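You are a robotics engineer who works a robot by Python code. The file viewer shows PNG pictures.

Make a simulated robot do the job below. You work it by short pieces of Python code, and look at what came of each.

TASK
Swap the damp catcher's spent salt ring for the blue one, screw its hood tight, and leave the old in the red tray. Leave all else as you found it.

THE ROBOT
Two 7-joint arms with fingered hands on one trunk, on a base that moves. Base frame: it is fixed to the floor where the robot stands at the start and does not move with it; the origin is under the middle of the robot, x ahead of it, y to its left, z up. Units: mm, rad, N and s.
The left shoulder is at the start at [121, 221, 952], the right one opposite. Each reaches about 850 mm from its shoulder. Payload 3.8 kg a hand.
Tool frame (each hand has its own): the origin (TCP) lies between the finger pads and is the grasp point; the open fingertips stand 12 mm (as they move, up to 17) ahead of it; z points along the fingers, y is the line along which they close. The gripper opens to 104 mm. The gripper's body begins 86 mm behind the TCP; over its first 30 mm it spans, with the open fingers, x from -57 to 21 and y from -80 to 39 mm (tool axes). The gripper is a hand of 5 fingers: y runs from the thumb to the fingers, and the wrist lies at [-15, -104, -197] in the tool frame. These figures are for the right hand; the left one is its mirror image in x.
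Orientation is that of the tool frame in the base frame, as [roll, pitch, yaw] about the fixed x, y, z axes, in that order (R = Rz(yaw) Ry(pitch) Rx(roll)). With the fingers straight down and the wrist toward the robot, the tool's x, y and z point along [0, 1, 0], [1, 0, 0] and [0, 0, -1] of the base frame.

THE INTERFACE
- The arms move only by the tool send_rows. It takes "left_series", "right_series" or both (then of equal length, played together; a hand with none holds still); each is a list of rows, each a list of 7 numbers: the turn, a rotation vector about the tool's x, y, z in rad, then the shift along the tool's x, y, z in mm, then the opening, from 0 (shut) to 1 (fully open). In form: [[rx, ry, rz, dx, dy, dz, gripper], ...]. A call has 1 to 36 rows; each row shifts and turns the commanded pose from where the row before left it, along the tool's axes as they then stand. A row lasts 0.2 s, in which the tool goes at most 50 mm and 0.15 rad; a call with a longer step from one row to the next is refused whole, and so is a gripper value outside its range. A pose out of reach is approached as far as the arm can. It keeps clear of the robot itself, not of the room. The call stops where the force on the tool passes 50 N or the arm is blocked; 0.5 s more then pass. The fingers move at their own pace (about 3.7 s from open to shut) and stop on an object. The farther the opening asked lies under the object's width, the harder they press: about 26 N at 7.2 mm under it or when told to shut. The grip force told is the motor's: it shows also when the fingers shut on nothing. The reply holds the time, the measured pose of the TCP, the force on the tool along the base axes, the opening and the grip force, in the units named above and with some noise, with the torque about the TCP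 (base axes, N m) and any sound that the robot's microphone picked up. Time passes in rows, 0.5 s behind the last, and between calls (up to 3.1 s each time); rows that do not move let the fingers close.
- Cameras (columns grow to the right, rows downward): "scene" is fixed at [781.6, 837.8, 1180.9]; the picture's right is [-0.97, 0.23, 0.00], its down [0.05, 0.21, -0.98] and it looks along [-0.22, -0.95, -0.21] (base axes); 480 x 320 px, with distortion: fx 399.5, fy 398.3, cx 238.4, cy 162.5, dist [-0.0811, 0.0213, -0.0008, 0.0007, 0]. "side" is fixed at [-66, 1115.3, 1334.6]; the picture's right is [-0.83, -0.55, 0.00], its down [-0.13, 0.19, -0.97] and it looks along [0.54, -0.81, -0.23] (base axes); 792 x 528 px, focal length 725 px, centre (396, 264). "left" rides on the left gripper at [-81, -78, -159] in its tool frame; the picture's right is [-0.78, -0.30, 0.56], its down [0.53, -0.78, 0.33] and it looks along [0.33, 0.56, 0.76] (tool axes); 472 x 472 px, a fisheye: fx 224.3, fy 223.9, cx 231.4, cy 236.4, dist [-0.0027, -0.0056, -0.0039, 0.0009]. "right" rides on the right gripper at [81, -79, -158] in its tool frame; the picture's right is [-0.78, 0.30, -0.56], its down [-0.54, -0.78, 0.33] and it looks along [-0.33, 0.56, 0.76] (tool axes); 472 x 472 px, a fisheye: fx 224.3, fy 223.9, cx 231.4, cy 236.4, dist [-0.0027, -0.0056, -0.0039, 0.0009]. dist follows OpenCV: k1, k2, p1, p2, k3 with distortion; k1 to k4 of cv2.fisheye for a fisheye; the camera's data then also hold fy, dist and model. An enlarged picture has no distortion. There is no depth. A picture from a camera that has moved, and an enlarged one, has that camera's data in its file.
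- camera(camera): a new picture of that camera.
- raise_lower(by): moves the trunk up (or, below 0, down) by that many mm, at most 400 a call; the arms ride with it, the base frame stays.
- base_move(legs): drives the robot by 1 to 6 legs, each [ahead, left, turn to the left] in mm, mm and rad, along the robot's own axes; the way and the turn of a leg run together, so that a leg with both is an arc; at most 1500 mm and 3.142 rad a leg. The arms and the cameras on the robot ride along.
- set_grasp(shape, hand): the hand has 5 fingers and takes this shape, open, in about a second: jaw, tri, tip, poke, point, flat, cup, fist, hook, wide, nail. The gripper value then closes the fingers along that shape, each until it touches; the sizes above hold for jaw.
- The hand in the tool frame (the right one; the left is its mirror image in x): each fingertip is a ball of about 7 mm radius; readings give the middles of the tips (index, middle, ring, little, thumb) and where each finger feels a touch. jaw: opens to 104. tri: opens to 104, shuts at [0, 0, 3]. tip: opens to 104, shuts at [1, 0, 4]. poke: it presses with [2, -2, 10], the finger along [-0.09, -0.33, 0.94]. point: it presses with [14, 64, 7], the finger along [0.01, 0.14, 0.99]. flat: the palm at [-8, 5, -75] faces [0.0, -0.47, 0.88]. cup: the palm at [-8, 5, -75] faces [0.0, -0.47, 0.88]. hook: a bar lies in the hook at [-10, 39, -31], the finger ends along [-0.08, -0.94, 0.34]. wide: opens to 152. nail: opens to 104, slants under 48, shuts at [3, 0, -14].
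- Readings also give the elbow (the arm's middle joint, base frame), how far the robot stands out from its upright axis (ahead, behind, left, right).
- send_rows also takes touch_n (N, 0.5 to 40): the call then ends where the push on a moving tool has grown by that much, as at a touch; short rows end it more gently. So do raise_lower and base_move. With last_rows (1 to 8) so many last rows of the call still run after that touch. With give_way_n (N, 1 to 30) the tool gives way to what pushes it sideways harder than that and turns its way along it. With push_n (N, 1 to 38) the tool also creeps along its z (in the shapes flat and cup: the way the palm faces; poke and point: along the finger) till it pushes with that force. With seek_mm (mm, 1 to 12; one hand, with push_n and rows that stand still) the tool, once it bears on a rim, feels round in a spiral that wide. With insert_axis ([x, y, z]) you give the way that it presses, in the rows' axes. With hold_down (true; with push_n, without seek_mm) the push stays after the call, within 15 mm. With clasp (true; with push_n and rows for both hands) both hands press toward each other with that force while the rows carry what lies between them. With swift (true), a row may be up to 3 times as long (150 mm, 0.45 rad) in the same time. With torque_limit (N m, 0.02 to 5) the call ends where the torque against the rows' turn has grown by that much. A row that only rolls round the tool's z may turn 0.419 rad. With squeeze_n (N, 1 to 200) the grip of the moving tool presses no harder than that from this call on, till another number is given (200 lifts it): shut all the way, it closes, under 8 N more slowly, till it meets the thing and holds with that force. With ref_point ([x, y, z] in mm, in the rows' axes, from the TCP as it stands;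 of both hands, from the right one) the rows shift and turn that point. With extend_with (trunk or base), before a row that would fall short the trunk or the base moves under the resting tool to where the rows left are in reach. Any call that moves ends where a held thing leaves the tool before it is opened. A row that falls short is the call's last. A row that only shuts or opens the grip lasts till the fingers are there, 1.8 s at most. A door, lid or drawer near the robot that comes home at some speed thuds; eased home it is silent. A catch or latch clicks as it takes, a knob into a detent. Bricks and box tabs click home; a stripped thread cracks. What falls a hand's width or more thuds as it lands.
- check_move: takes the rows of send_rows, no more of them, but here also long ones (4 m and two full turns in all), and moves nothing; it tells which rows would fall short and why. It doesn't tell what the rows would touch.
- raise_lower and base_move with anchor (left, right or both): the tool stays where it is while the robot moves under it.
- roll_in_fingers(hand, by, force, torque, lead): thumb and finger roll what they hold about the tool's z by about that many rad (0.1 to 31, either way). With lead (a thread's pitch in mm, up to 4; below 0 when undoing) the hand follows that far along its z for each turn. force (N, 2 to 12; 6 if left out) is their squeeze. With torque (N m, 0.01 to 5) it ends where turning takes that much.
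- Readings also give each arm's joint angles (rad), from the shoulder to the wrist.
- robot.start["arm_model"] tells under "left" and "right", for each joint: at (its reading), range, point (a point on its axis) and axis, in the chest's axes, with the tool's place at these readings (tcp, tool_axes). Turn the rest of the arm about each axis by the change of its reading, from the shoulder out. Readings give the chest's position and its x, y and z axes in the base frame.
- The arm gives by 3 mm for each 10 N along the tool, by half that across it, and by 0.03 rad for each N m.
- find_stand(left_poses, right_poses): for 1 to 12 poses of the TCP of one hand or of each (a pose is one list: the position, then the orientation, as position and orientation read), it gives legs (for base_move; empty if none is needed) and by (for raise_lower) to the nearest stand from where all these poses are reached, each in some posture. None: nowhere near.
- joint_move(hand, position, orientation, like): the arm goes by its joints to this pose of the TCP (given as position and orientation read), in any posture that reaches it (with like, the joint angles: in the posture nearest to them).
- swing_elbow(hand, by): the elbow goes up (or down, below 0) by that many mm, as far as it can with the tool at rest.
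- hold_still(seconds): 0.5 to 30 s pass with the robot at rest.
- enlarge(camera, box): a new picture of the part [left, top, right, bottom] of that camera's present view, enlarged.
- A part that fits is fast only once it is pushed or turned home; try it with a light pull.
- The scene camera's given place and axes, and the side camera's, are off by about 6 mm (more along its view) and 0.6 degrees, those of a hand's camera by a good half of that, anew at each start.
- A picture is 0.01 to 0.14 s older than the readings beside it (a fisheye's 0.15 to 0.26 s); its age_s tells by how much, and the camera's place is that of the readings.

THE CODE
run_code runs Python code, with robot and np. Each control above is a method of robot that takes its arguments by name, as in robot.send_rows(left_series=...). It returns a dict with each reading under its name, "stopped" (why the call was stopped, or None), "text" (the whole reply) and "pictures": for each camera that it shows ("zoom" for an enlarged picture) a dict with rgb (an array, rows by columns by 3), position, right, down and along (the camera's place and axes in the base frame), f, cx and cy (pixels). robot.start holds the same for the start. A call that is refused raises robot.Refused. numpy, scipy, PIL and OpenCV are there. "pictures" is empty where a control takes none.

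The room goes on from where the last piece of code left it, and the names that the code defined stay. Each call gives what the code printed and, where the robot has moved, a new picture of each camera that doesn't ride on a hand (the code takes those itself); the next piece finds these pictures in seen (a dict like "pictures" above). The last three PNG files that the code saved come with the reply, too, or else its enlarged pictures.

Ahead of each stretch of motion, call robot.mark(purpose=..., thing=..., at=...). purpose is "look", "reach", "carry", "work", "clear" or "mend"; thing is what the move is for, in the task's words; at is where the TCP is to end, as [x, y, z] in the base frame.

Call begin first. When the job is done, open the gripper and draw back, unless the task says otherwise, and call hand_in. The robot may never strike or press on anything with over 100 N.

Request:
begin()

```text
The code runs in /workdir/runs/start0.
clock: 0.0
left_position: [440.6, 216.4, 1025.6]
left_orientation: [3.141, 0.0, 1.572]
left_ft_force: [-0.5, 0.2, 0.0]
left_ft_torque: [0.01, 0.0, -0.01]
left_width: 103.9
left_finger_force: 0.1
left_shape: jaw
left_fingertips: [[-5.7, 58.4, 3.4], [10.9, 59.1, 3.8], [28.2, 59.9, -0.6], [43.1, 56.6, -19.4], [-0.2, -59.2, 1.9]]
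left_joint angles: [2.152, 1.063, -0.771, 2.157, 1.59, -2.011, 1.009]
left_elbow: [275.0, 465.7, 999.4]
right_position: [-18.4, -190.9, 422.8]
right_orientation: [-2.316, -0.114, 1.02]
right_ft_force: [-0.6, -1.0, -0.1]
right_ft_torque: [-0.02, 0.01, -0.02]
right_width: 103.5
right_finger_force: 0.2
right_shape: jaw
right_fingertips: [[5.4, 58.0, 2.4], [-11.4, 58.4, 4.3], [-28.0, 58.6, 0.2], [-43.5, 57.1, -19.0], [-0.3, -59.3, 2.3]]
right_joint angles: [-1.098, 0.304, 0.014, 2.185, 0.361, -0.747, 0.567]
right_elbow: [-154.4, -308.4, 905.4]
trunk travel left (down, up): [-62.0, 395.0]
robot x, y, heading: [1.6, -0.5, 0.001]
stands out: [517.0, 316.0, 543.0, 371.0]
chest position: [85.2, 0.8, 968.2]
chest axes: [[0.9196, 0.0, -0.3929], [0.0, 1.0, 0.0], [0.3929, 0.0, 0.9196]]
at 0 s; pictures: scene, side
```

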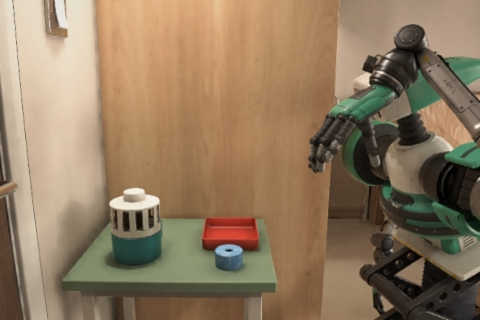

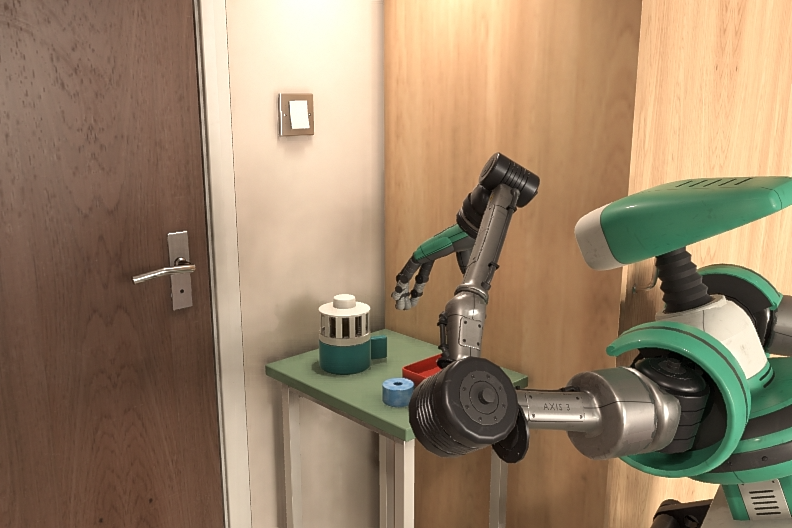

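```python
from PIL import Image
def save(p,name,scale=1):
    im=Image.fromarray(p['rgb'])
    if scale!=1: im=im.resize((int(im.width*scale),int(im.height*scale)),Image.LANCZOS)
    im.save(name)
def info(p): return {k:(np.round(v,4).tolist() if not isinstance(v,str) else v) for k,v in p.items() if k!='rgb'}
print(robot.start.keys())
for k,p in robot.start['pictures'].items(): print(k,info(p))
print(robot.start['arm_model'])
z1=robot.enlarge(camera='scene',box=[90,175,190,275])['pictures']['zoom']
z2=robot.enlarge(camera='side',box=[295,275,405,385])['pictures']['zoom']
l0=robot.camera(camera='left')['pictures']['left']
print(info(z1),z1['rgb'].shape);print(info(z2),z2['rgb'].shape);print(info(l0))
save(z1,'z1.png');save(z2,'z2.png');save(l0,'l0.png',2)
```

```text
dict_keys(['stopped', 'text', 'clock', 'left_position', 'left_orientation', 'left_ft_force', 'left_ft_torque', 'left_width', 'left_finger_force', 'left_shape', 'left_fingertips', 'left_joint angles', 'left_elbow', 'right_position', 'right_orientation', 'right_ft_force', 'right_ft_torque', 'right_width', 'right_finger_force', 'right_shape', 'right_fingertips', 'right_joint angles', 'right_elbow', 'trunk travel left (down, up)', 'robot x, y, heading', 'stands out', 'chest position', 'chest axes', 'pictures', 'arm_model'])
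scene {'position': [781.6, 837.8, 1180.9], 'right': [-0.9733, 0.2294, 0.0], 'down': [0.0488, 0.2072, -0.9771], 'along': [-0.2241, -0.951, -0.2129], 'f': 399.5, 'cx': 238.4, 'cy': 162.5, 'fy': 398.3, 'dist': [-0.0811, 0.0213, -0.0008, 0.0007, 0.0], 'model': 'radial', 'age_s': 0.115}
right {'position': [64.5, -171.5, 595.5], 'right': [0.1075, -0.9915, 0.0725], 'down': [-0.9563, -0.0832, 0.2806], 'along': [-0.2723, -0.0996, -0.9571], 'f': 224.3, 'cx': 231.4, 'cy': 236.4, 'fy': 223.9, 'dist': [-0.0027, -0.0056, -0.0039, 0.0009], 'model': 'fisheye', 'age_s': 0.197}
left {'position': [362.7, 134.9, 1184.3], 'right': [-0.2973, -0.7758, -0.5565], 'down': [-0.7757, 0.5361, -0.3329], 'along': [0.5566, 0.3327, -0.7613], 'f': 224.3, 'cx': 231.4, 'cy': 236.4, 'fy': 223.9, 'dist': [-0.0027, -0.0056, -0.0039, 0.0009], 'model': 'fisheye', 'age_s': 0.232}
side {'position': [-66.0, 1115.3, 1334.6], 'right': [-0.8325, -0.554, 0.0], 'down': [-0.1288, 0.1935, -0.9726], 'along': [0.5388, -0.8097, -0.2325], 'f': 725.3, 'cx': 396.0, 'cy': 264.0, 'age_s': 0.106}
{'left': {'at': [2.15147, 1.06221, -0.77178, 2.15635, 1.59087, -2.0101, 1.00863], 'range': [[-1.15192, 2.96706], [-0.40143, 2.56563], [-2.56563, 2.56563], [0.03491, 2.51327], [-2.86234, 2.86234], [-2.00713, 2.00713], [-3.00197, 3.00197]], 'point': [[39.7, 152.1, 0.2], [39.7, 221.1, 0.2], [75.4, 297.6, 23.6], [162.0, 466.1, 105.9], [160.5, 401.7, 193.8], [131.8, 230.9, 334.4], [179.5, 230.9, 307.0]], 'axis': [[0.0, -1.0, 0.0], [-0.5488, 0.0, 0.8359], [-0.4071, -0.8734, -0.2673], [0.906, -0.349, -0.2394], [0.1285, 0.7658, -0.6301], [-0.4213, -0.533, -0.7337], [-0.8672, -0.0001, 0.498]], 'slides': [False, False, False, False, False, False, False], 'tcp': [305.4, 215.9, 194.0], 'tool_axes': [[0.0, 1.0, 0.0001], [0.9196, 0.0, 0.3928], [0.3928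, 0.0001, -0.9196]]}, 'right': {'at': [-1.09851, 0.30369, 0.01344, 2.18585, 0.36076, -0.7463, 0.56706], 'range': [[-1.15192, 2.96706], [-0.40143, 2.56563], [-2.56563, 2.56563], [0.03491, 2.51327], [-2.86234, 2.86234], [-2.00713, 2.00713], [-3.00197, 3.00197]], 'point': [[39.7, -152.1, 0.2], [39.7, -221.1, 0.2], [-34.7, -247.3, -37.9], [-194.8, -308.8, -152.9], [-116.8, -299.3, -228.4], [76.1, -263.1, -334.4], [92.6, -252.8, -385.8]], 'axis': [[0.0, -1.0, 0.0], [-0.4551, 0.0, 0.8904], [-0.8497, -0.299, -0.4343], [0.2601, -0.9542, 0.148], [0.8649, 0.1621, -0.4751], [0.0919, -0.9816, -0.1677], [0.2999, 0.1878, -0.9353]], 'slides': [False, False, False, False, False, False, False], 'tcp': [118.7, -191.4, -542.0], 'tool_axes': [[0.4325, 0.8471, 0.3088], [0.8595, -0.284, -0.4249], [-0.2722, 0.4492, -0.851]]}}
{'position': [781.6, 837.8, 1180.9], 'right': [-0.9733, 0.2294, 0.0], 'down': [0.0488, 0.2072, -0.9771], 'along': [-0.2241, -0.951, -0.2129], 'f': 1248.2, 'cx': 551.9, 'cy': -39.5, 'age_s': 0.115} (320, 480, 3)
{'position': [-66.0, 1115.3, 1334.6], 'right': [-0.8325, -0.554, 0.0], 'down': [-0.1288, 0.1935, -0.9726], 'along': [0.5388, -0.8097, -0.2325], 'f': 3481.6, 'cx': 616.8, 'cy': -52.8, 'age_s': 0.106} (528, 792, 3)
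{'position': [362.7, 134.9, 1184.3], 'right': [-0.2973, -0.7758, -0.5565], 'down': [-0.7757, 0.5361, -0.3329], 'along': [0.5566, 0.3327, -0.7613], 'f': 224.3, 'cx': 231.4, 'cy': 236.4, 'fy': 223.9, 'dist': [-0.0027, -0.0056, -0.0039, 0.0009], 'model': 'fisheye', 'age_s': 0.232}
at 0 s; pictures: z1.png, z2.png, l0.png
```

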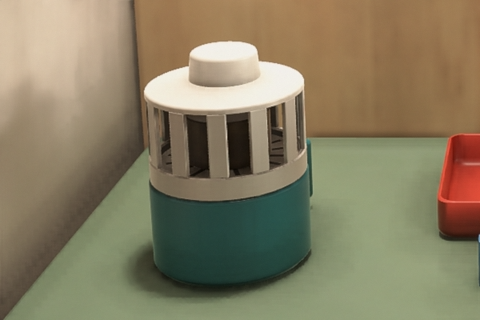

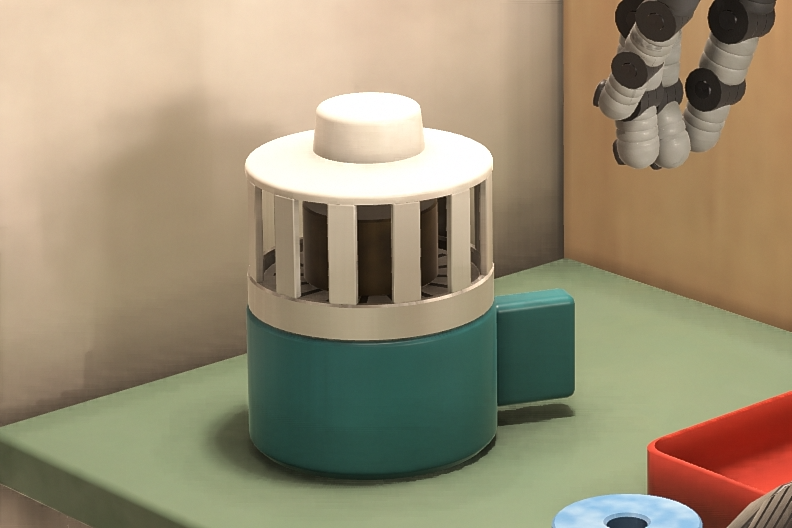

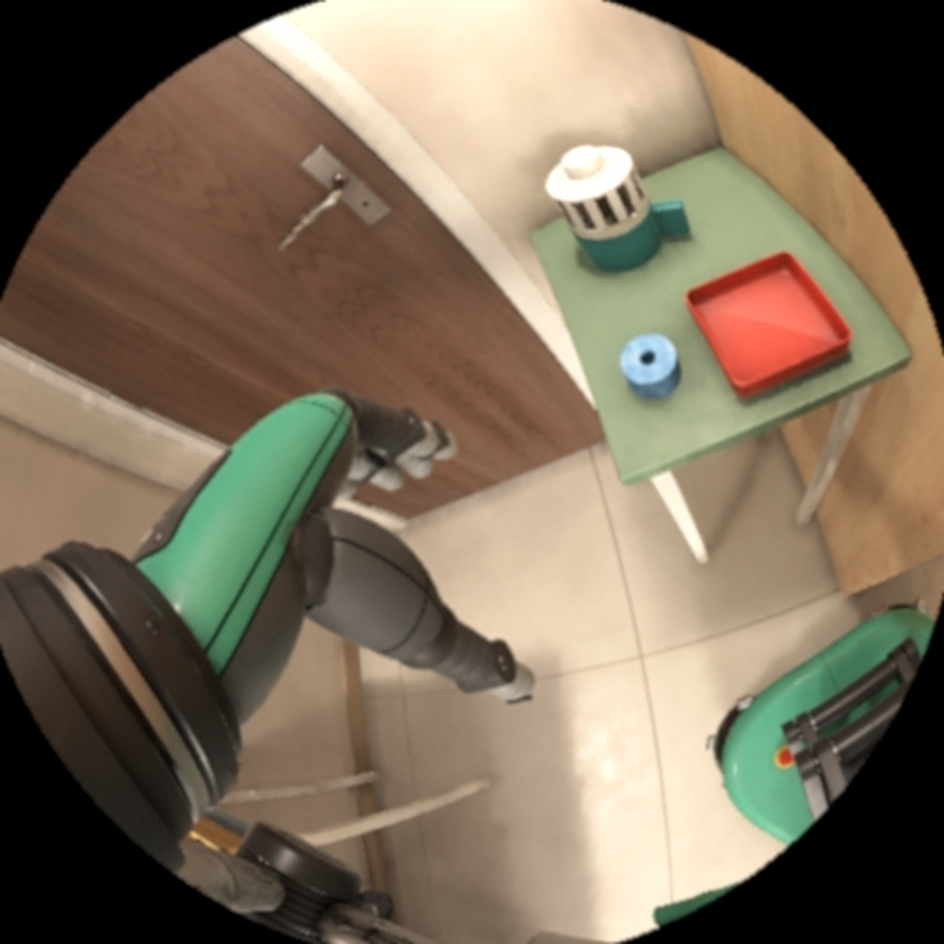

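```python
import cv2
from scipy.spatial.transform import Rotation as Rot
from scipy.optimize import least_squares
def camR(p): return np.array([p['right'],p['down'],p['along']],float).T
def Kmat(p): return np.array([[p['f'],0,p['cx']],[0,p.get('fy',p['f']),p['cy']],[0,0,1.]])
def ray(p,u,v):
    K=Kmat(p); pt=np.array([[[u,v]]],float)
    m=p.get('model')
    if m=='fisheye': n=cv2.fisheye.undistortPoints(pt,K,np.array(p['dist'],float))[0,0]
    elif m=='radial': n=cv2.undistortPoints(pt,K,np.array(p['dist'],float))[0,0]
    else: n=np.array([(u-K[0,2])/K[0,0],(v-K[1,2])/K[1,1]])
    d=camR(p)@np.array([n[0],n[1],1.]); return np.array(p['position'],float),d/np.linalg.norm(d)
def proj(p,X):
    X=np.atleast_2d(np.array(X,float)); Xc=(X-np.array(p['position']))@camR(p); K=Kmat(p); m=p.get('model')
    if m=='fisheye':
        r=np.hypot(Xc[:,0],Xc[:,1]); th=np.arctan2(r,Xc[:,2]); k=p['dist']
        td=th*(1+k[0]*th**2+k[1]*th**4+k[2]*th**6+k[3]*th**8)
        return np.c_[K[0,0]*td*Xc[:,0]/r+K[0,2],K[1,1]*td*Xc[:,1]/r+K[1,2]]
    d=np.array(p['dist'],float) if m=='radial' else np.zeros(5)
    return cv2.projectPoints(Xc.reshape(-1,1,3),np.zeros(3),np.zeros(3),K,d)[0].reshape(-1,2)
def tri(*obs):
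    A=np.zeros((3,3));b=np.zeros(3);rs=[]
    for p,u,v in obs:
        o,d=ray(p,u,v);M=np.eye(3)-np.outer(d,d);A+=M;b+=M@o;rs.append((o,M))
    X=np.linalg.solve(A,b); return X.round(1),[round(float(np.linalg.norm(M@(X-o))),1) for o,M in rs]
def onz(p,u,v,z):
    o,d=ray(p,u,v); return (o+d*(z-o[2])/d[2]).round(1)
z3=robot.enlarge(camera='left',box=[262,62,352,152])['pictures']['zoom']
z4=robot.enlarge(camera='left',box=[295,110,435,250])['pictures']['zoom']
z5=robot.enlarge(camera='scene',box=[180,205,285,285])['pictures']['zoom']
for z in (z3,z4,z5): print(info(z),z['rgb'].shape)
save(z3,'z3.png',2);save(z4,'z4.png',2);save(z5,'z5.png',2)
```

```text
{'position': [362.7, 134.9, 1184.3], 'right': [-0.2973, -0.7758, -0.5565], 'down': [-0.7757, 0.5361, -0.3329], 'along': [0.5566, 0.3327, -0.7613], 'f': 616.8, 'cx': -56.5, 'cy': 717.8, 'age_s': 0.232} (472, 472, 3)
{'position': [362.7, 134.9, 1184.3], 'right': [-0.2973, -0.7758, -0.5565], 'down': [-0.7757, 0.5361, -0.3329], 'along': [0.5566, 0.3327, -0.7613], 'f': 357.6, 'cx': -104.5, 'cy': 399.5, 'age_s': 0.232} (472, 472, 3)
{'position': [781.6, 837.8, 1180.9], 'right': [-0.9733, 0.2294, 0.0], 'down': [0.0488, 0.2072, -0.9771], 'along': [-0.2241, -0.951, -0.2129], 'f': 1568.8, 'cx': 263.4, 'cy': -167.8, 'age_s': 0.115} (320, 480, 3)
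at 0 s; pictures: z3.png, z4.png, z5.png
```

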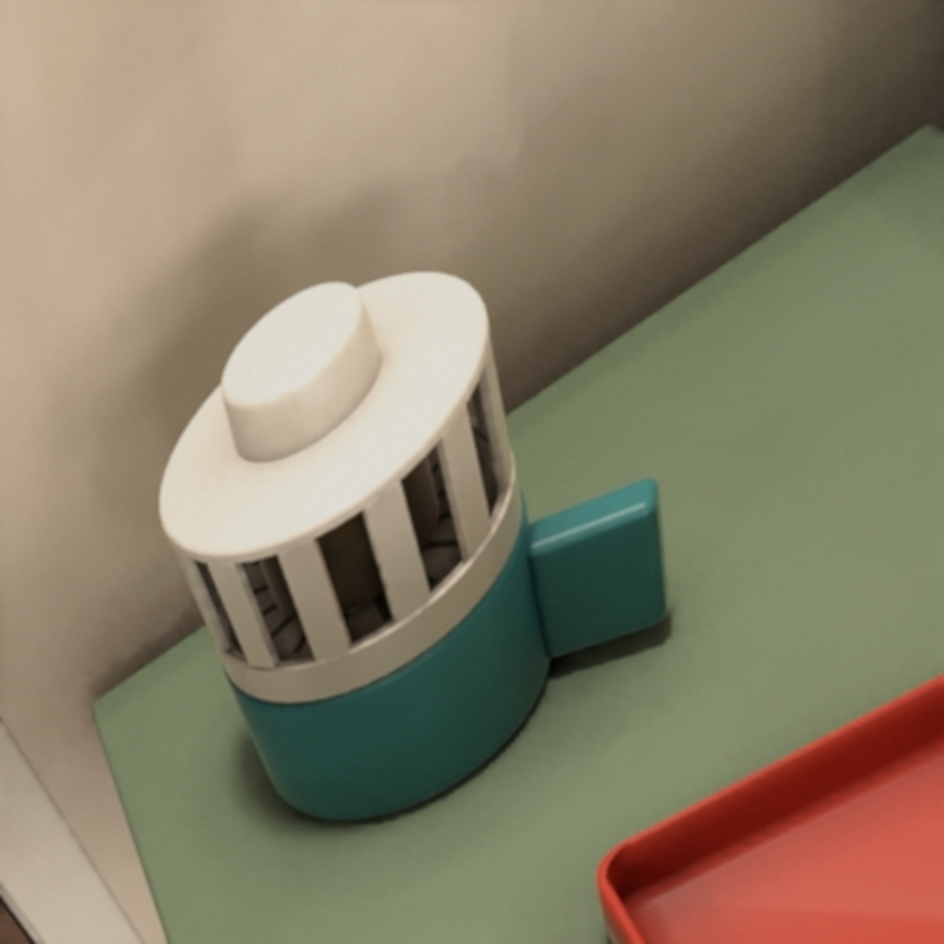

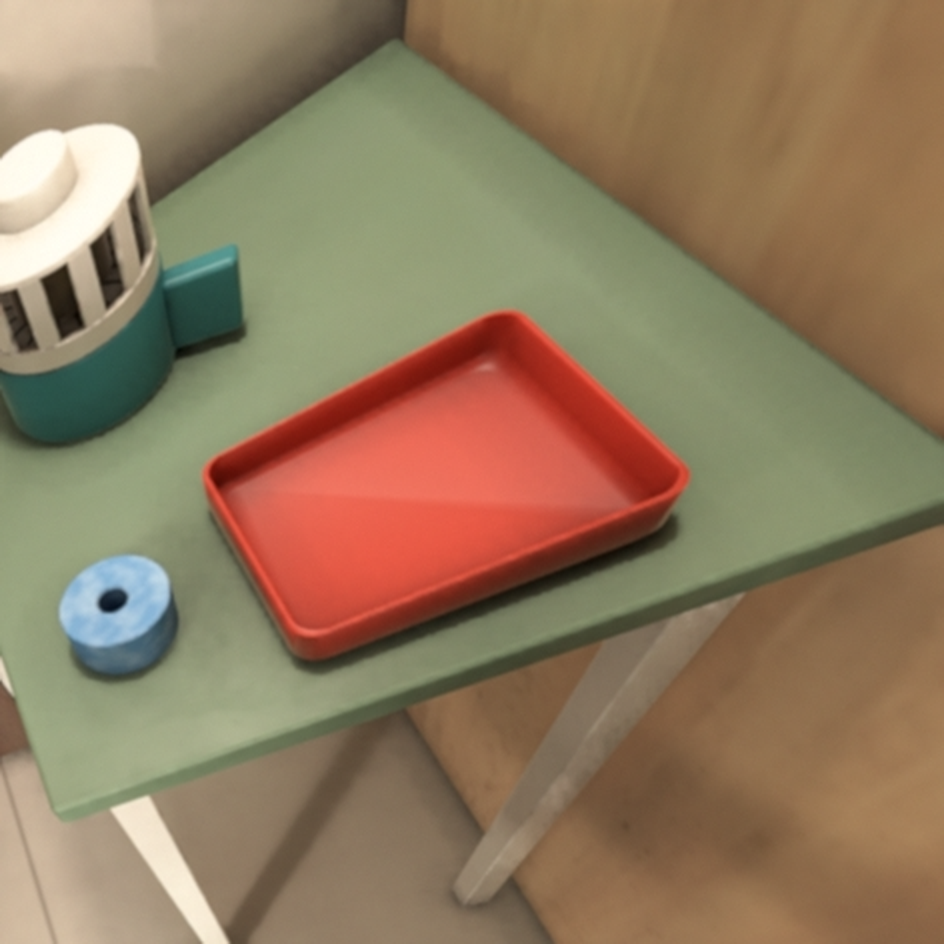

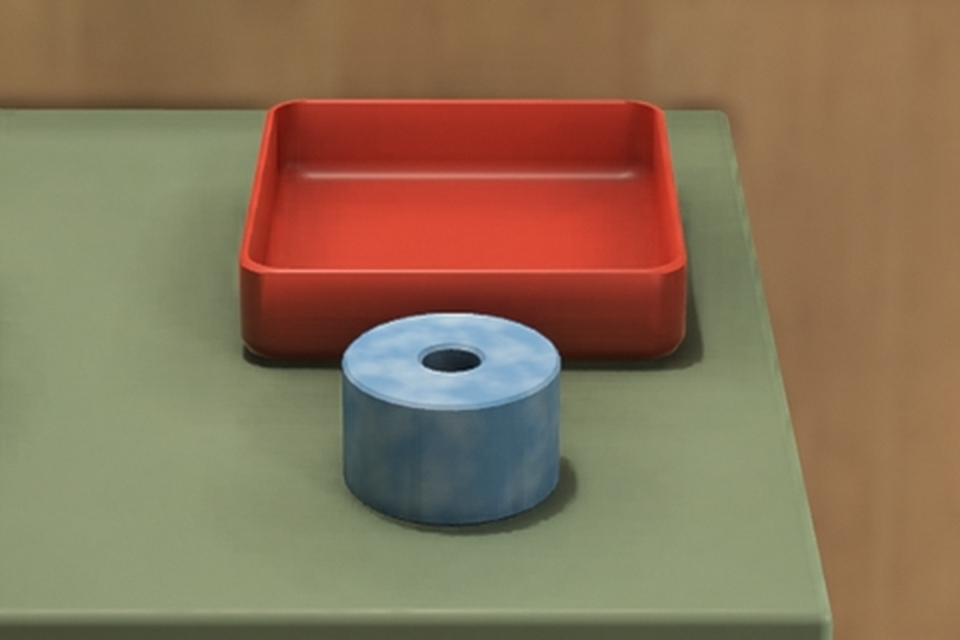

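```python
S=robot.start['pictures']['scene'];D=robot.start['pictures']['side']
print('knob top',tri((z1,223,50),(z2,368,106),(z3,146,171)))
print('blue top',tri((z5,225.5,180),(z4,56.5,300),(z2,627,522)))
print('tab top end',tri((z2,566,293),(z3,325,244)))
print('tab bottom end near',tri((z2,573,397),(z3,332,310)))
print('tab top root near',tri((z2,497,308),(z3,266,276)))
print('tab bottom root near',tri((z2,498,406),(z3,275,329)))
print('table near-left',tri((S,276,283),(D,405,432),(z4,29,406),(l0,312,240)))
print('table far-left',tri((S,62,281),(D,266,364),(z3,47,353)))
print('table far-right',tri((z2,566,259),(z3,465,63),(z4,198,20)))
print('table near-right',tri((z5,362,55),(D,527,377),(l0,455,177)))
print('tray', tri((z5,122,134),(z4,102,236),(z2,648,445)), tri((z5,342,134),(z4,150,320)), tri((z5,332,51),(z4,346,238)),tri((z5,137,51),(z4,255,154)))
z6=robot.enlarge(camera='side',box=[360,340,470,440])['pictures']['zoom'];save(z6,'z6.png')
r0=robot.camera(camera='right')['pictures']['right'];save(r0,'r0.png',2)
save(S,'S.png',2)
```

```text
knob top (array([813.2, -19.5, 929.9]), [7.3, 7.7, 1.6])
blue top (array([621.8,  69.1, 812.8]), [5.0, 1.5, 5.5])
tab top end (array([ 772.6, -102.4,  823.1]), [1.2, 1.2])
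tab bottom end near (array([766.1, -98.9, 775.8]), [0.6, 0.6])
tab top root near (array([785.2, -67.4, 823.7]), [1.0, 1.0])
tab bottom root near (array([784.6, -66.7, 778. ]), [0.9, 0.9])
table near-left (array([545.8, 157.8, 773.3]), [5.7, 7.2, 1.3, 2.2])
table far-left (array([962.3,  63.8, 776.4]), [5.2, 4.9, 0.5])
table far-right (array([ 905. , -294.6,  761.1]), [1.6, 1.0, 0.7])
table near-right (array([ 470.4, -176.3,  780.3]), [7.0, 9.3, 3.1])
tray (array([664.8, -11. , 808.6]), [6.6, 2.7, 5.4]) (array([540.5,  18.6, 814.9]), [1.4, 1.4]) (array([ 511.2, -112.7,  817.3]), [0.5, 0.5]) (array([ 634.5, -144.6,  813.6]), [3.1, 3.1])
at 0 s; pictures: z6.png, r0.png, S.png
```

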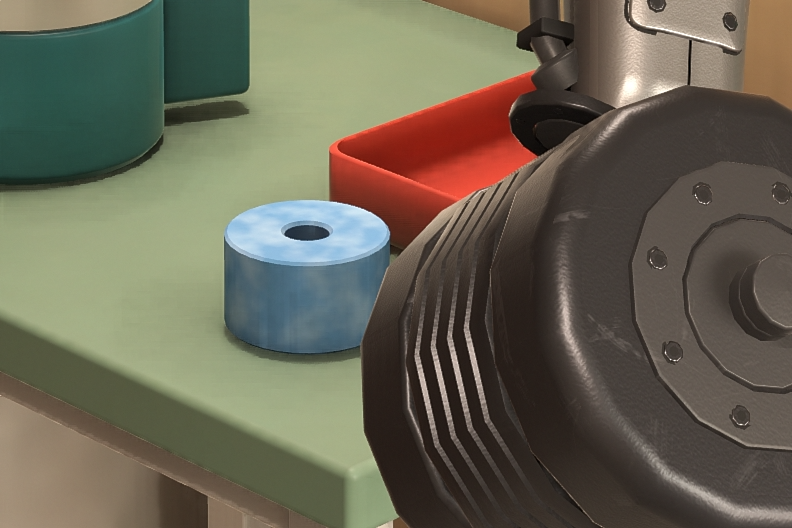

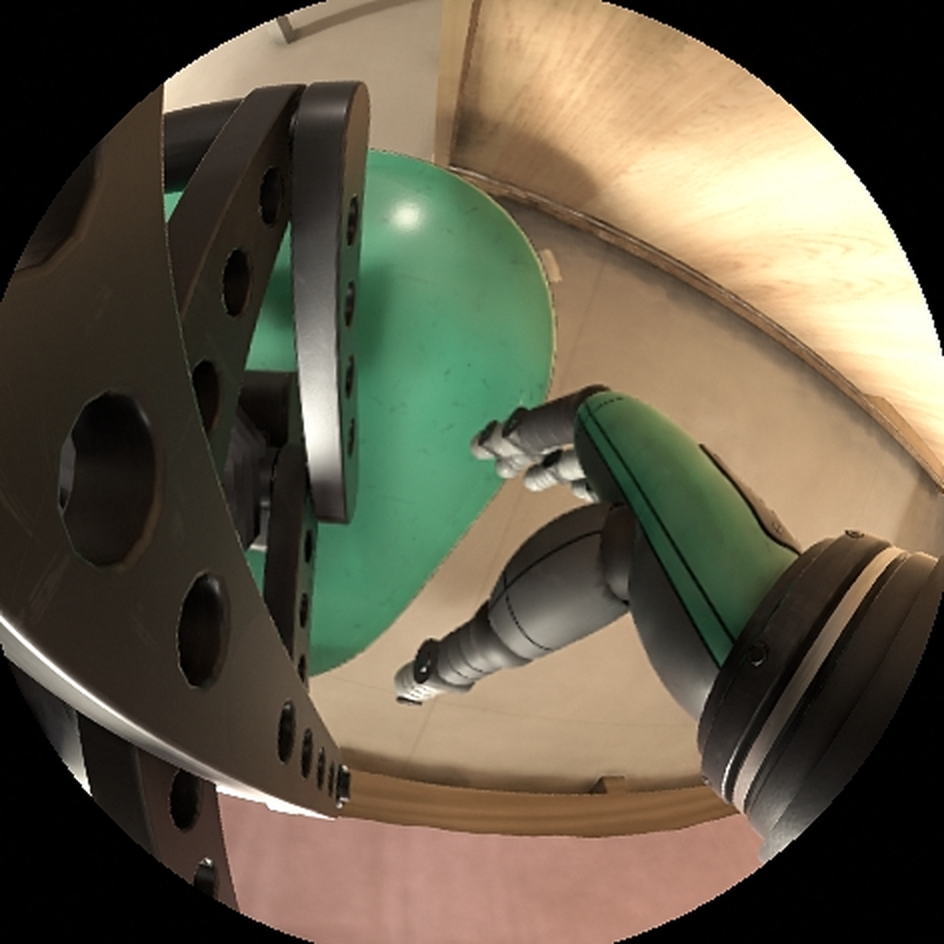

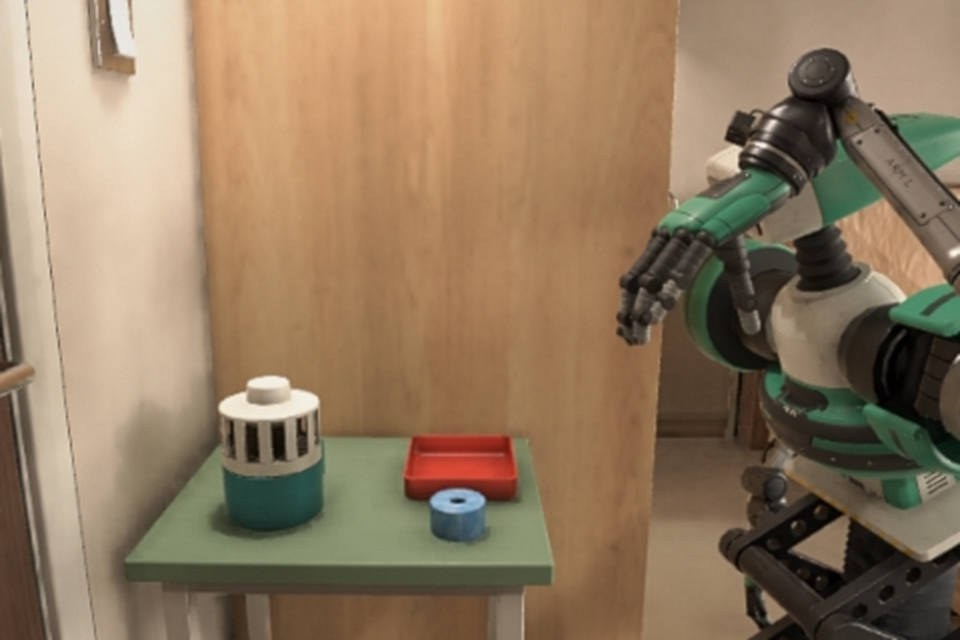

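```python
print('wardrobe corner floor',onz(l0,421.5,297.5,0), onz(l0,388,217,0), onz(z4,275,470,0), onz(z4,203,357,0))
print('right cam: ',onz(r0,218,82,0),onz(r0,226,85,0),onz(r0,470,250,0),onz(r0,350,145,0))
# vertical edge from scene + side
def vedge(*obs):
    A=np.zeros((2,2));b=np.zeros(2)
    for p,u,v in obs:
        o,d=ray(p,u,v);d=d[:2]/np.linalg.norm(d[:2]);M=np.eye(2)-np.outer(d,d);A+=M;b+=M@o[:2]
    return np.linalg.solve(A,b).round(0)
print('front edge',vedge((S,335,100),(D,636,100),(l0,421.5,297.5)))
print('back edge',vedge((S,100,100),(D,385,200)))
print('door wall floor',onz(l0,205,261,0),onz(l0,298,222,0))
print('handle',tri((S,15,187),(D,190,267),(l0,169,92)))
print(robot.start['text'])
z7=robot.enlarge(camera='scene',box=[295,100,395,180])['pictures']['zoom']
z8=robot.enlarge(camera='side',box=[380,220,500,320])['pictures']['zoom']
def Rm(o): return Rot.from_euler('xyz',o).as_matrix()
st=robot.start
tips=np.array(st['left_position'])+np.array(st['left_fingertips'])@Rm(st['left_orientation']).T
from PIL import ImageDraw
def overlay(p,name,pts=None,lines=None,scale=2):
    im=Image.fromarray(p['rgb']);im=im.resize((int(im.width*scale),int(im.height*scale)),Image.LANCZOS);d=ImageDraw.Draw(im)
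    if pts is not None:
        for u,v in (proj(p,pts)+.5)*scale: d.ellipse([u-3,v-3,u+3,v+3],outline=(255,0,255))
    for L in (lines or []):
        q=(proj(p,L)+.5)*scale; d.line([tuple(x) for x in q],fill=(255,255,0))
    im.save(name)
overlay(z7,'z7.png',tips);overlay(z8,'z8.png',tips,scale=1)
```

```text
wardrobe corner floor [ 289.7 -159.9    0. ] [ 745.2 -240.7    0. ] [ 436.4 -186.7    0. ] [ 750.6 -257.9    0. ]
right cam:  [ 320.2 -151.2    0. ] [ 313.2 -173.6    0. ] [  -65.7 -1655.2     0. ] [ 211.1 -558.6    0. ]
front edge [ 290. -142.]
back edge [ 897. -285.]
door wall floor [1181.1  918.2    0. ] [1035.7  212.1    0. ]
handle (array([ 981. ,  225.8, 1022.4]), [5.8, 11.0, 9.2])
clock: 0.0
left_position: [440.6, 216.4, 1025.6]
left_orientation: [3.141, 0.0, 1.572]
left_ft_force: [-0.5, 0.2, 0.0]
left_ft_torque: [0.01, 0.0, -0.01]
left_width: 103.9
left_finger_force: 0.1
left_shape: jaw
left_fingertips: [[-5.7, 58.4, 3.4], [10.9, 59.1, 3.8], [28.2, 59.9, -0.6], [43.1, 56.6, -19.4], [-0.2, -59.2, 1.9]]
left_joint angles: [2.152, 1.063, -0.771, 2.157, 1.59, -2.011, 1.009]
left_elbow: [275.0, 465.7, 999.4]
right_position: [-18.4, -190.9, 422.8]
right_orientation: [-2.316, -0.114, 1.02]
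right_ft_force: [-0.6, -1.0, -0.1]
right_ft_torque: [-0.02, 0.01, -0.02]
right_width: 103.5
right_finger_force: 0.2
right_shape: jaw
right_fingertips: [[5.4, 58.0, 2.4], [-11.4, 58.4, 4.3], [-28.0, 58.6, 0.2], [-43.5, 57.1, -19.0], [-0.3, -59.3, 2.3]]
right_joint angles: [-1.098, 0.304, 0.014, 2.185, 0.361, -0.747, 0.567]
right_elbow: [-154.4, -308.4, 905.4]
trunk travel left (down, up): [-62.0, 395.0]
robot x, y, heading: [1.6, -0.5, 0.001]
stands out: [517.0, 316.0, 543.0, 371.0]
chest position: [85.2, 0.8, 968.2]
chest axes: [[0.9196, 0.0, -0.3929], [0.0, 1.0, 0.0], [0.3929, 0.0, 0.9196]]
at 0 s; pictures: z7.png, z8.png
```

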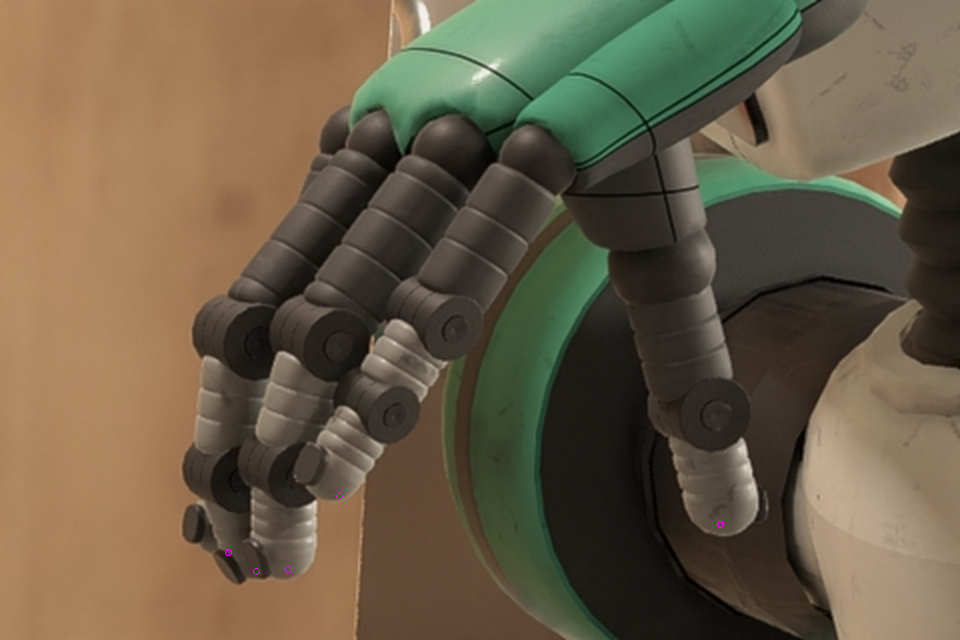

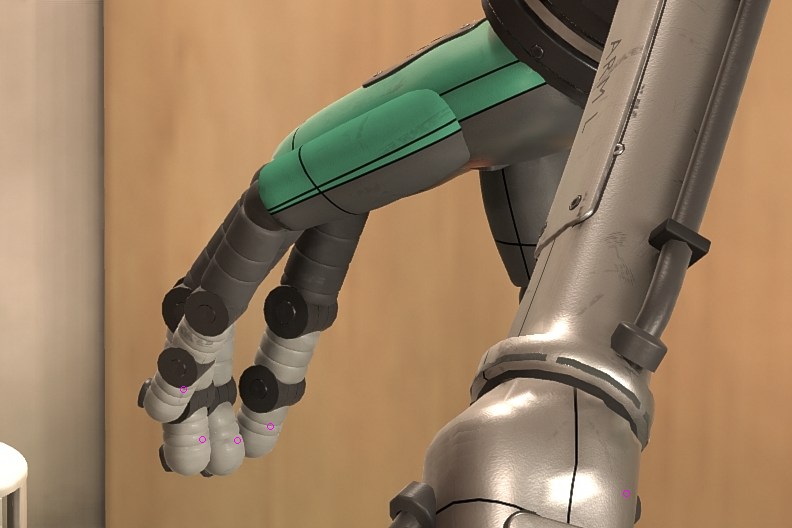

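```python
def corr(p,c):
    q=dict(p);R=Rot.from_rotvec(c[3:]).as_matrix()
    q['position']=np.array(p['position'])+c[:3]
    for k in('right','down','along'): q[k]=R@np.array(p[k])
    return q
def circ(c,r,n=180):
    t=np.linspace(0,2*np.pi,n+1);return np.c_[c[0]+r*np.cos(t),c[1]+r*np.sin(t),np.full(n+1,c[2])]
def cdist(p,c,r,pts):
    q=proj(p,circ(c,r,120)).astype(np.float64);a=q[:-1];b=q[1:];out=[]
    for x in np.array(pts,float):
        ab=b-a;t=np.clip(((x-a)*ab).sum(1)/(ab*ab).sum(1),0,1);e=x-(a+ab*t[:,None]);d=np.linalg.norm(e,axis=1);i=d.argmin()
        out.append(d[i]*np.sign(ab[i,0]*e[i,1]-ab[i,1]*e[i,0]))
    return np.array(out)
H=lambda L:[((u+.5)/2-.5,(v+.5)/2-.5) for u,v in L]
known=[(0,z7,tips[4],(360,251)),(0,z7,tips[2],(143,273)),(0,z7,tips[3],(168,237)),
       (1,z8,tips[2],(187,452)),(1,z8,tips[1],(222,453)),(1,z8,tips[0],(257,438)),(1,z8,tips[3],(166,402))]
feat={'nl':[(0,z5,(413,307)),(1,z6,(352,469)),(2,z4,(29,406))],
      'fl':[(0,S,(62.5,281)),(1,D,(265.5,364)),(2,z3,(46.5,353))],
      'fr':[(1,z2,(566,259)),(2,z3,(465,62.5))],
      'nr':[(0,z5,(363,55)),(1,D,(528,376.5)),(2,l0,(455,177))],
      'blue':[(0,z5,(225.5,178.5)),(1,z6,(307,230)),(2,z4,(56.3,299.5))],
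      'tb':[(1,z2,(573,397)),(2,z3,(332,310))],'tr':[(1,z2,(498,406)),(2,z3,(275,329))]}
fn=list(feat)
circs={'top':[(0,z1,[(143.5,93),(304.5,79),(226,111)]),(1,z2,[(245,162),(494,161),(370,199)]),(2,z3,H([(160,497),(425,271),(488,320),(220,554),(330,528)]))],
       'seam':[(0,z1,[(150,183),(228,201),(308,168)]),(1,z2,[(247,305),(372,341),(495,303)]),(2,z3,H([(285,703),(400,668),(490,590),(235,685)]))],
       'bot':[(0,z1,[(155,263),(225,284),(311,250)]),(1,z2,[(250,440),(375,479),(497,436)]),(2,z3,H([(340,820),(450,782),(530,705),(285,797)]))],
       'kb':[(0,z1,[(224,86),(188.5,76),(259.5,72)]),(1,z2,[(368,162),(314,148),(424,148)]),(2,z3,H([(265,460),(330,432),(381,360),(238,445)]))]}
cn=list(circs)
x0=np.r_[np.zeros(18),np.concatenate([tri(*[(p,*uv) for _,p,uv in feat[k]])[0] for k in fn]),813,-20,905,53,835,53,772,53,907,23]
def res(x):
    C=x[:18].reshape(3,6);F=x[18:18+3*len(fn)].reshape(-1,3);g=x[18+3*len(fn):];r=[]
    for i,s in enumerate((1,1,.55)): r+=list(C[i,:3]/(5*s))+list(C[i,3:]/(0.008*s))
    for i,p,X,uv in known: r+=list((proj(corr(p,C[i]),X)[0]-uv)/p['f']/0.0012)
    for k,X in zip(fn,F):
        for i,p,uv in feat[k]: r+=list((proj(corr(p,C[i]),X)[0]-uv)/p['f']/((0.004 if i==2 else 0.0015)*(0.4 if k=='blue' else 1)))
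    for j,k in enumerate(cn):
        for i,p,pts in circs[k]: r+=list(cdist(corr(p,C[i]),[g[0],g[1],g[2+2*j]],g[3+2*j],pts)/p['f']/(0.003 if i==2 else 0.001))
    r+=list((F[:4,2]-F[:4,2].mean())/0.7)+[(g[6]-1-F[:4,2].mean())/1.5]
    return np.array(r)
sol=least_squares(res,x0,x_scale=np.r_[np.tile([1,1,1,.001,.001,.001],3),np.ones(len(x0)-18)],loss='soft_l1')
x=sol.x;CC=x[:18].reshape(3,6);np.set_printoptions(suppress=True,precision=3,linewidth=160)
print(sol.cost,CC);F=x[18:18+3*len(fn)].reshape(-1,3)
for k,X in zip(fn,F):print(k,X)
g=x[18+3*len(fn):];print(g[:2],dict(zip(cn,g[2:].reshape(-1,2).round(1).tolist())))
print(np.round(res(x),1))
```

```text
10.20284225185466 [[-2.252 -4.664 -1.617  0.008  0.002  0.   ]
 [-4.071  2.496 -0.396 -0.004 -0.003 -0.002]
 [-0.078  0.858 -0.527  0.004  0.002 -0.   ]]
nl [542.649 159.581 778.402]
fl [956.743  67.774 778.403]
fr [ 880.291 -272.379  778.503]
nr [ 467.465 -176.99   778.657]
blue [619.305  70.272 813.658]
tb [752.681 -88.985 787.191]
tr [771.753 -58.262 788.702]
[809.738 -17.943] {'top': [905.0, 53.7], 'seam': [842.8, 53.9], 'bot': [782.6, 54.0], 'kb': [912.2, 23.9]}
[-0.5 -0.9 -0.3  0.9  0.2  0.  -0.8  0.5 -0.1 -0.5 -0.4 -0.3 -0.   0.3 -0.2  0.9  0.5 -0.1  0.1  0.1 -0.2  0.3  0.1 -0.3  0.   0.   0.1 -0.  -0.4  0.1  0.4
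 -0.   0.2 -0.8  0.2  0.9 -0.7 -0.6  0.  -0.8 -0.2  0.7 -0.5 -0.   0.5 -0.2 -0.3 -0.1 -0.1  0.4  0.1 -0.1  0.1  0.   0.  -0.2  0.   0.5 -0.1 -0.1  0.1  0.1
 -0.1 -0.1  0.1  0.1 -0.  -0.  -0.1  0.5 -0.  -0.3 -0.1  0.3  0.1  0.4 -0.7 -0.7  1.6 -0.   0.1  0.2 -0.1  0.1 -0.  -0.1 -0.1 -0.2  0.1  0.3 -1.1  0.6  0.2
  0.8  0.3  0.2 -1.  -1.  -0.3 -0.4  0.6 -0.2  0.4 -0.1  0.2  0.3  0.4 -0.4 -0.4 -0.1 -0.1  0.   0.2  2.1]
at 0 s; pictures: none, as the robot has not moved
```

```python
cS=lambda p:corr(p,CC[0]);cD=lambda p:corr(p,CC[1]);cL=lambda p:corr(p,CC[2])
ZT=779.;CAT=np.array([809.7,-18.])
z9=robot.enlarge(camera='side',box=[330,300,400,370])['pictures']['zoom']
def box(c,ang,l0_,l1_,w,z0,z1_):
    d=np.array([np.cos(ang),np.sin(ang),0]);n=np.array([-d[1],d[0],0]);c=np.array([c[0],c[1],0.])
    P=[c+d*l0_+n*w/2,c+d*l1_+n*w/2,c+d*l1_-n*w/2,c+d*l0_-n*w/2];P.append(P[0]);P=np.array(P)
    return [P+[0,0,z0],P+[0,0,z1_]]+[np.array([p+[0,0,z0],p+[0,0,z1_]]) for p in P[:4]]
print('tab top end',tri((cD(z2),574,301),(cL(z3),328,250)),'far',onz(cD(z2),559,289,834),onz(cL(z3),324,239,834),'root',onz(cD(z2),497,297,834),onz(cL(z3),264,261,834))
TA=np.radians(-125)
L=[circ([*CAT,932],23),circ([*CAT,910],24),circ([*CAT,905],54),circ([*CAT,843],54),circ([*CAT,782],54)]+box(CAT,TA,54,92,14,787,834)
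L+=[circ([619.3,70.3,813.7],29.5),circ([619.3,70.3,ZT],29.5),circ([619.3,70.3,813.7],9)]
overlay(cD(z2),'a.png',lines=L,scale=1.5);overlay(cL(z3),'b.png',lines=L);overlay(cD(z6),'c.png',lines=L,scale=1)
print('tray',[onz(cL(z4),u,v,807) for u,v in((100,234),(148,322),(348,238),(256,151))], tri((cS(z5),120,136),(cL(z4),100,234)),tri((cS(z5),333,50),(cL(z4),348,238)))
print('legs',[onz(cL(l0),u,v,0) for u,v in((245,392),(187,388),(176,312),(190,440))])
print('base',[onz(cL(l0),u,v,150) for u,v in((361,378),(375,345),(410,322),(455,304),(470,312),(375,405),(395,420))])
print('base r',[onz(r0,u,v,150) for u,v in((190,75),(235,88),(268,125),(276,180),(262,225),(215,290),(160,338))])
print('wardrobe handle',tri((cS(z7),206,12),(cD(D),645,280)))
print('front edge',vedge((cS(S),335,100),(cD(D),636,100),(cL(l0),421.5,297.5)),'back edge',vedge((cS(S),100,100),(cD(D),385,200)))
print('handle',tri((cD(D),190,267),(cL(l0),169,92)),tri((cD(D),135,280),(cL(l0),140,123)),'switch',tri((cS(S),58,15),(cD(D),299,117)))
```

```text
tab top end (array([754.2, -91.3, 831.5]), [0.5, 0.5]) far [764.  -94.6 834. ] [763.  -94.3 834. ] root [780.7 -70.5 834. ] [784.7 -65.5 834. ]
tray [array([664.4,  -8.6, 807. ]), array([540.7,  22. , 807. ]), array([ 513.3, -117.3,  807. ]), array([ 635.4, -145.5,  807. ])] (array([664.5,  -8.7, 808. ]), [0.7, 0.7]) (array([ 509.6, -112.7,  811.5]), [2.0, 2.0])
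legs [array([233.6, 937.1,   0. ]), array([ 349. , 1405.8,    0. ]), array([ 936.3, 1318.2,    0. ]), array([ -85.6, 1558.6,    0. ])]
base [array([120., 268., 150.]), array([230.5, 157.8, 150. ]), array([235.5, -21.9, 150. ]), array([ 170.4, -249.1,  150. ]), array([  86.8, -304.6,  150. ]), array([-39. , 252.3, 150. ]), array([-168.2,  189.4,  150. ])]
base r [array([268.4, -97.8, 150. ]), array([ 246. , -191.7,  150. ]), array([ 175. , -265.8,  150. ]), array([  64.3, -295.3,  150. ]), array([ -32.1, -278.8,  150. ]), array([-191.8, -194.4,  150. ]), array([-357.5,  -59.5,  150. ])]
wardrobe handle (array([ 256.9, -161.7, 1059. ]), [44.7, 44.7])
front edge [ 285. -149.] back edge [ 895. -292.]
handle (array([ 989.1,  223.6, 1022.1]), [4.7, 4.7]) (array([ 990.5,  344.9, 1020. ]), [2.2, 2.2]) switch (array([ 939.9,  -43.1, 1291.6]), [3.0, 3.0])
at 0 s; pictures: a.png, b.png, c.png
```

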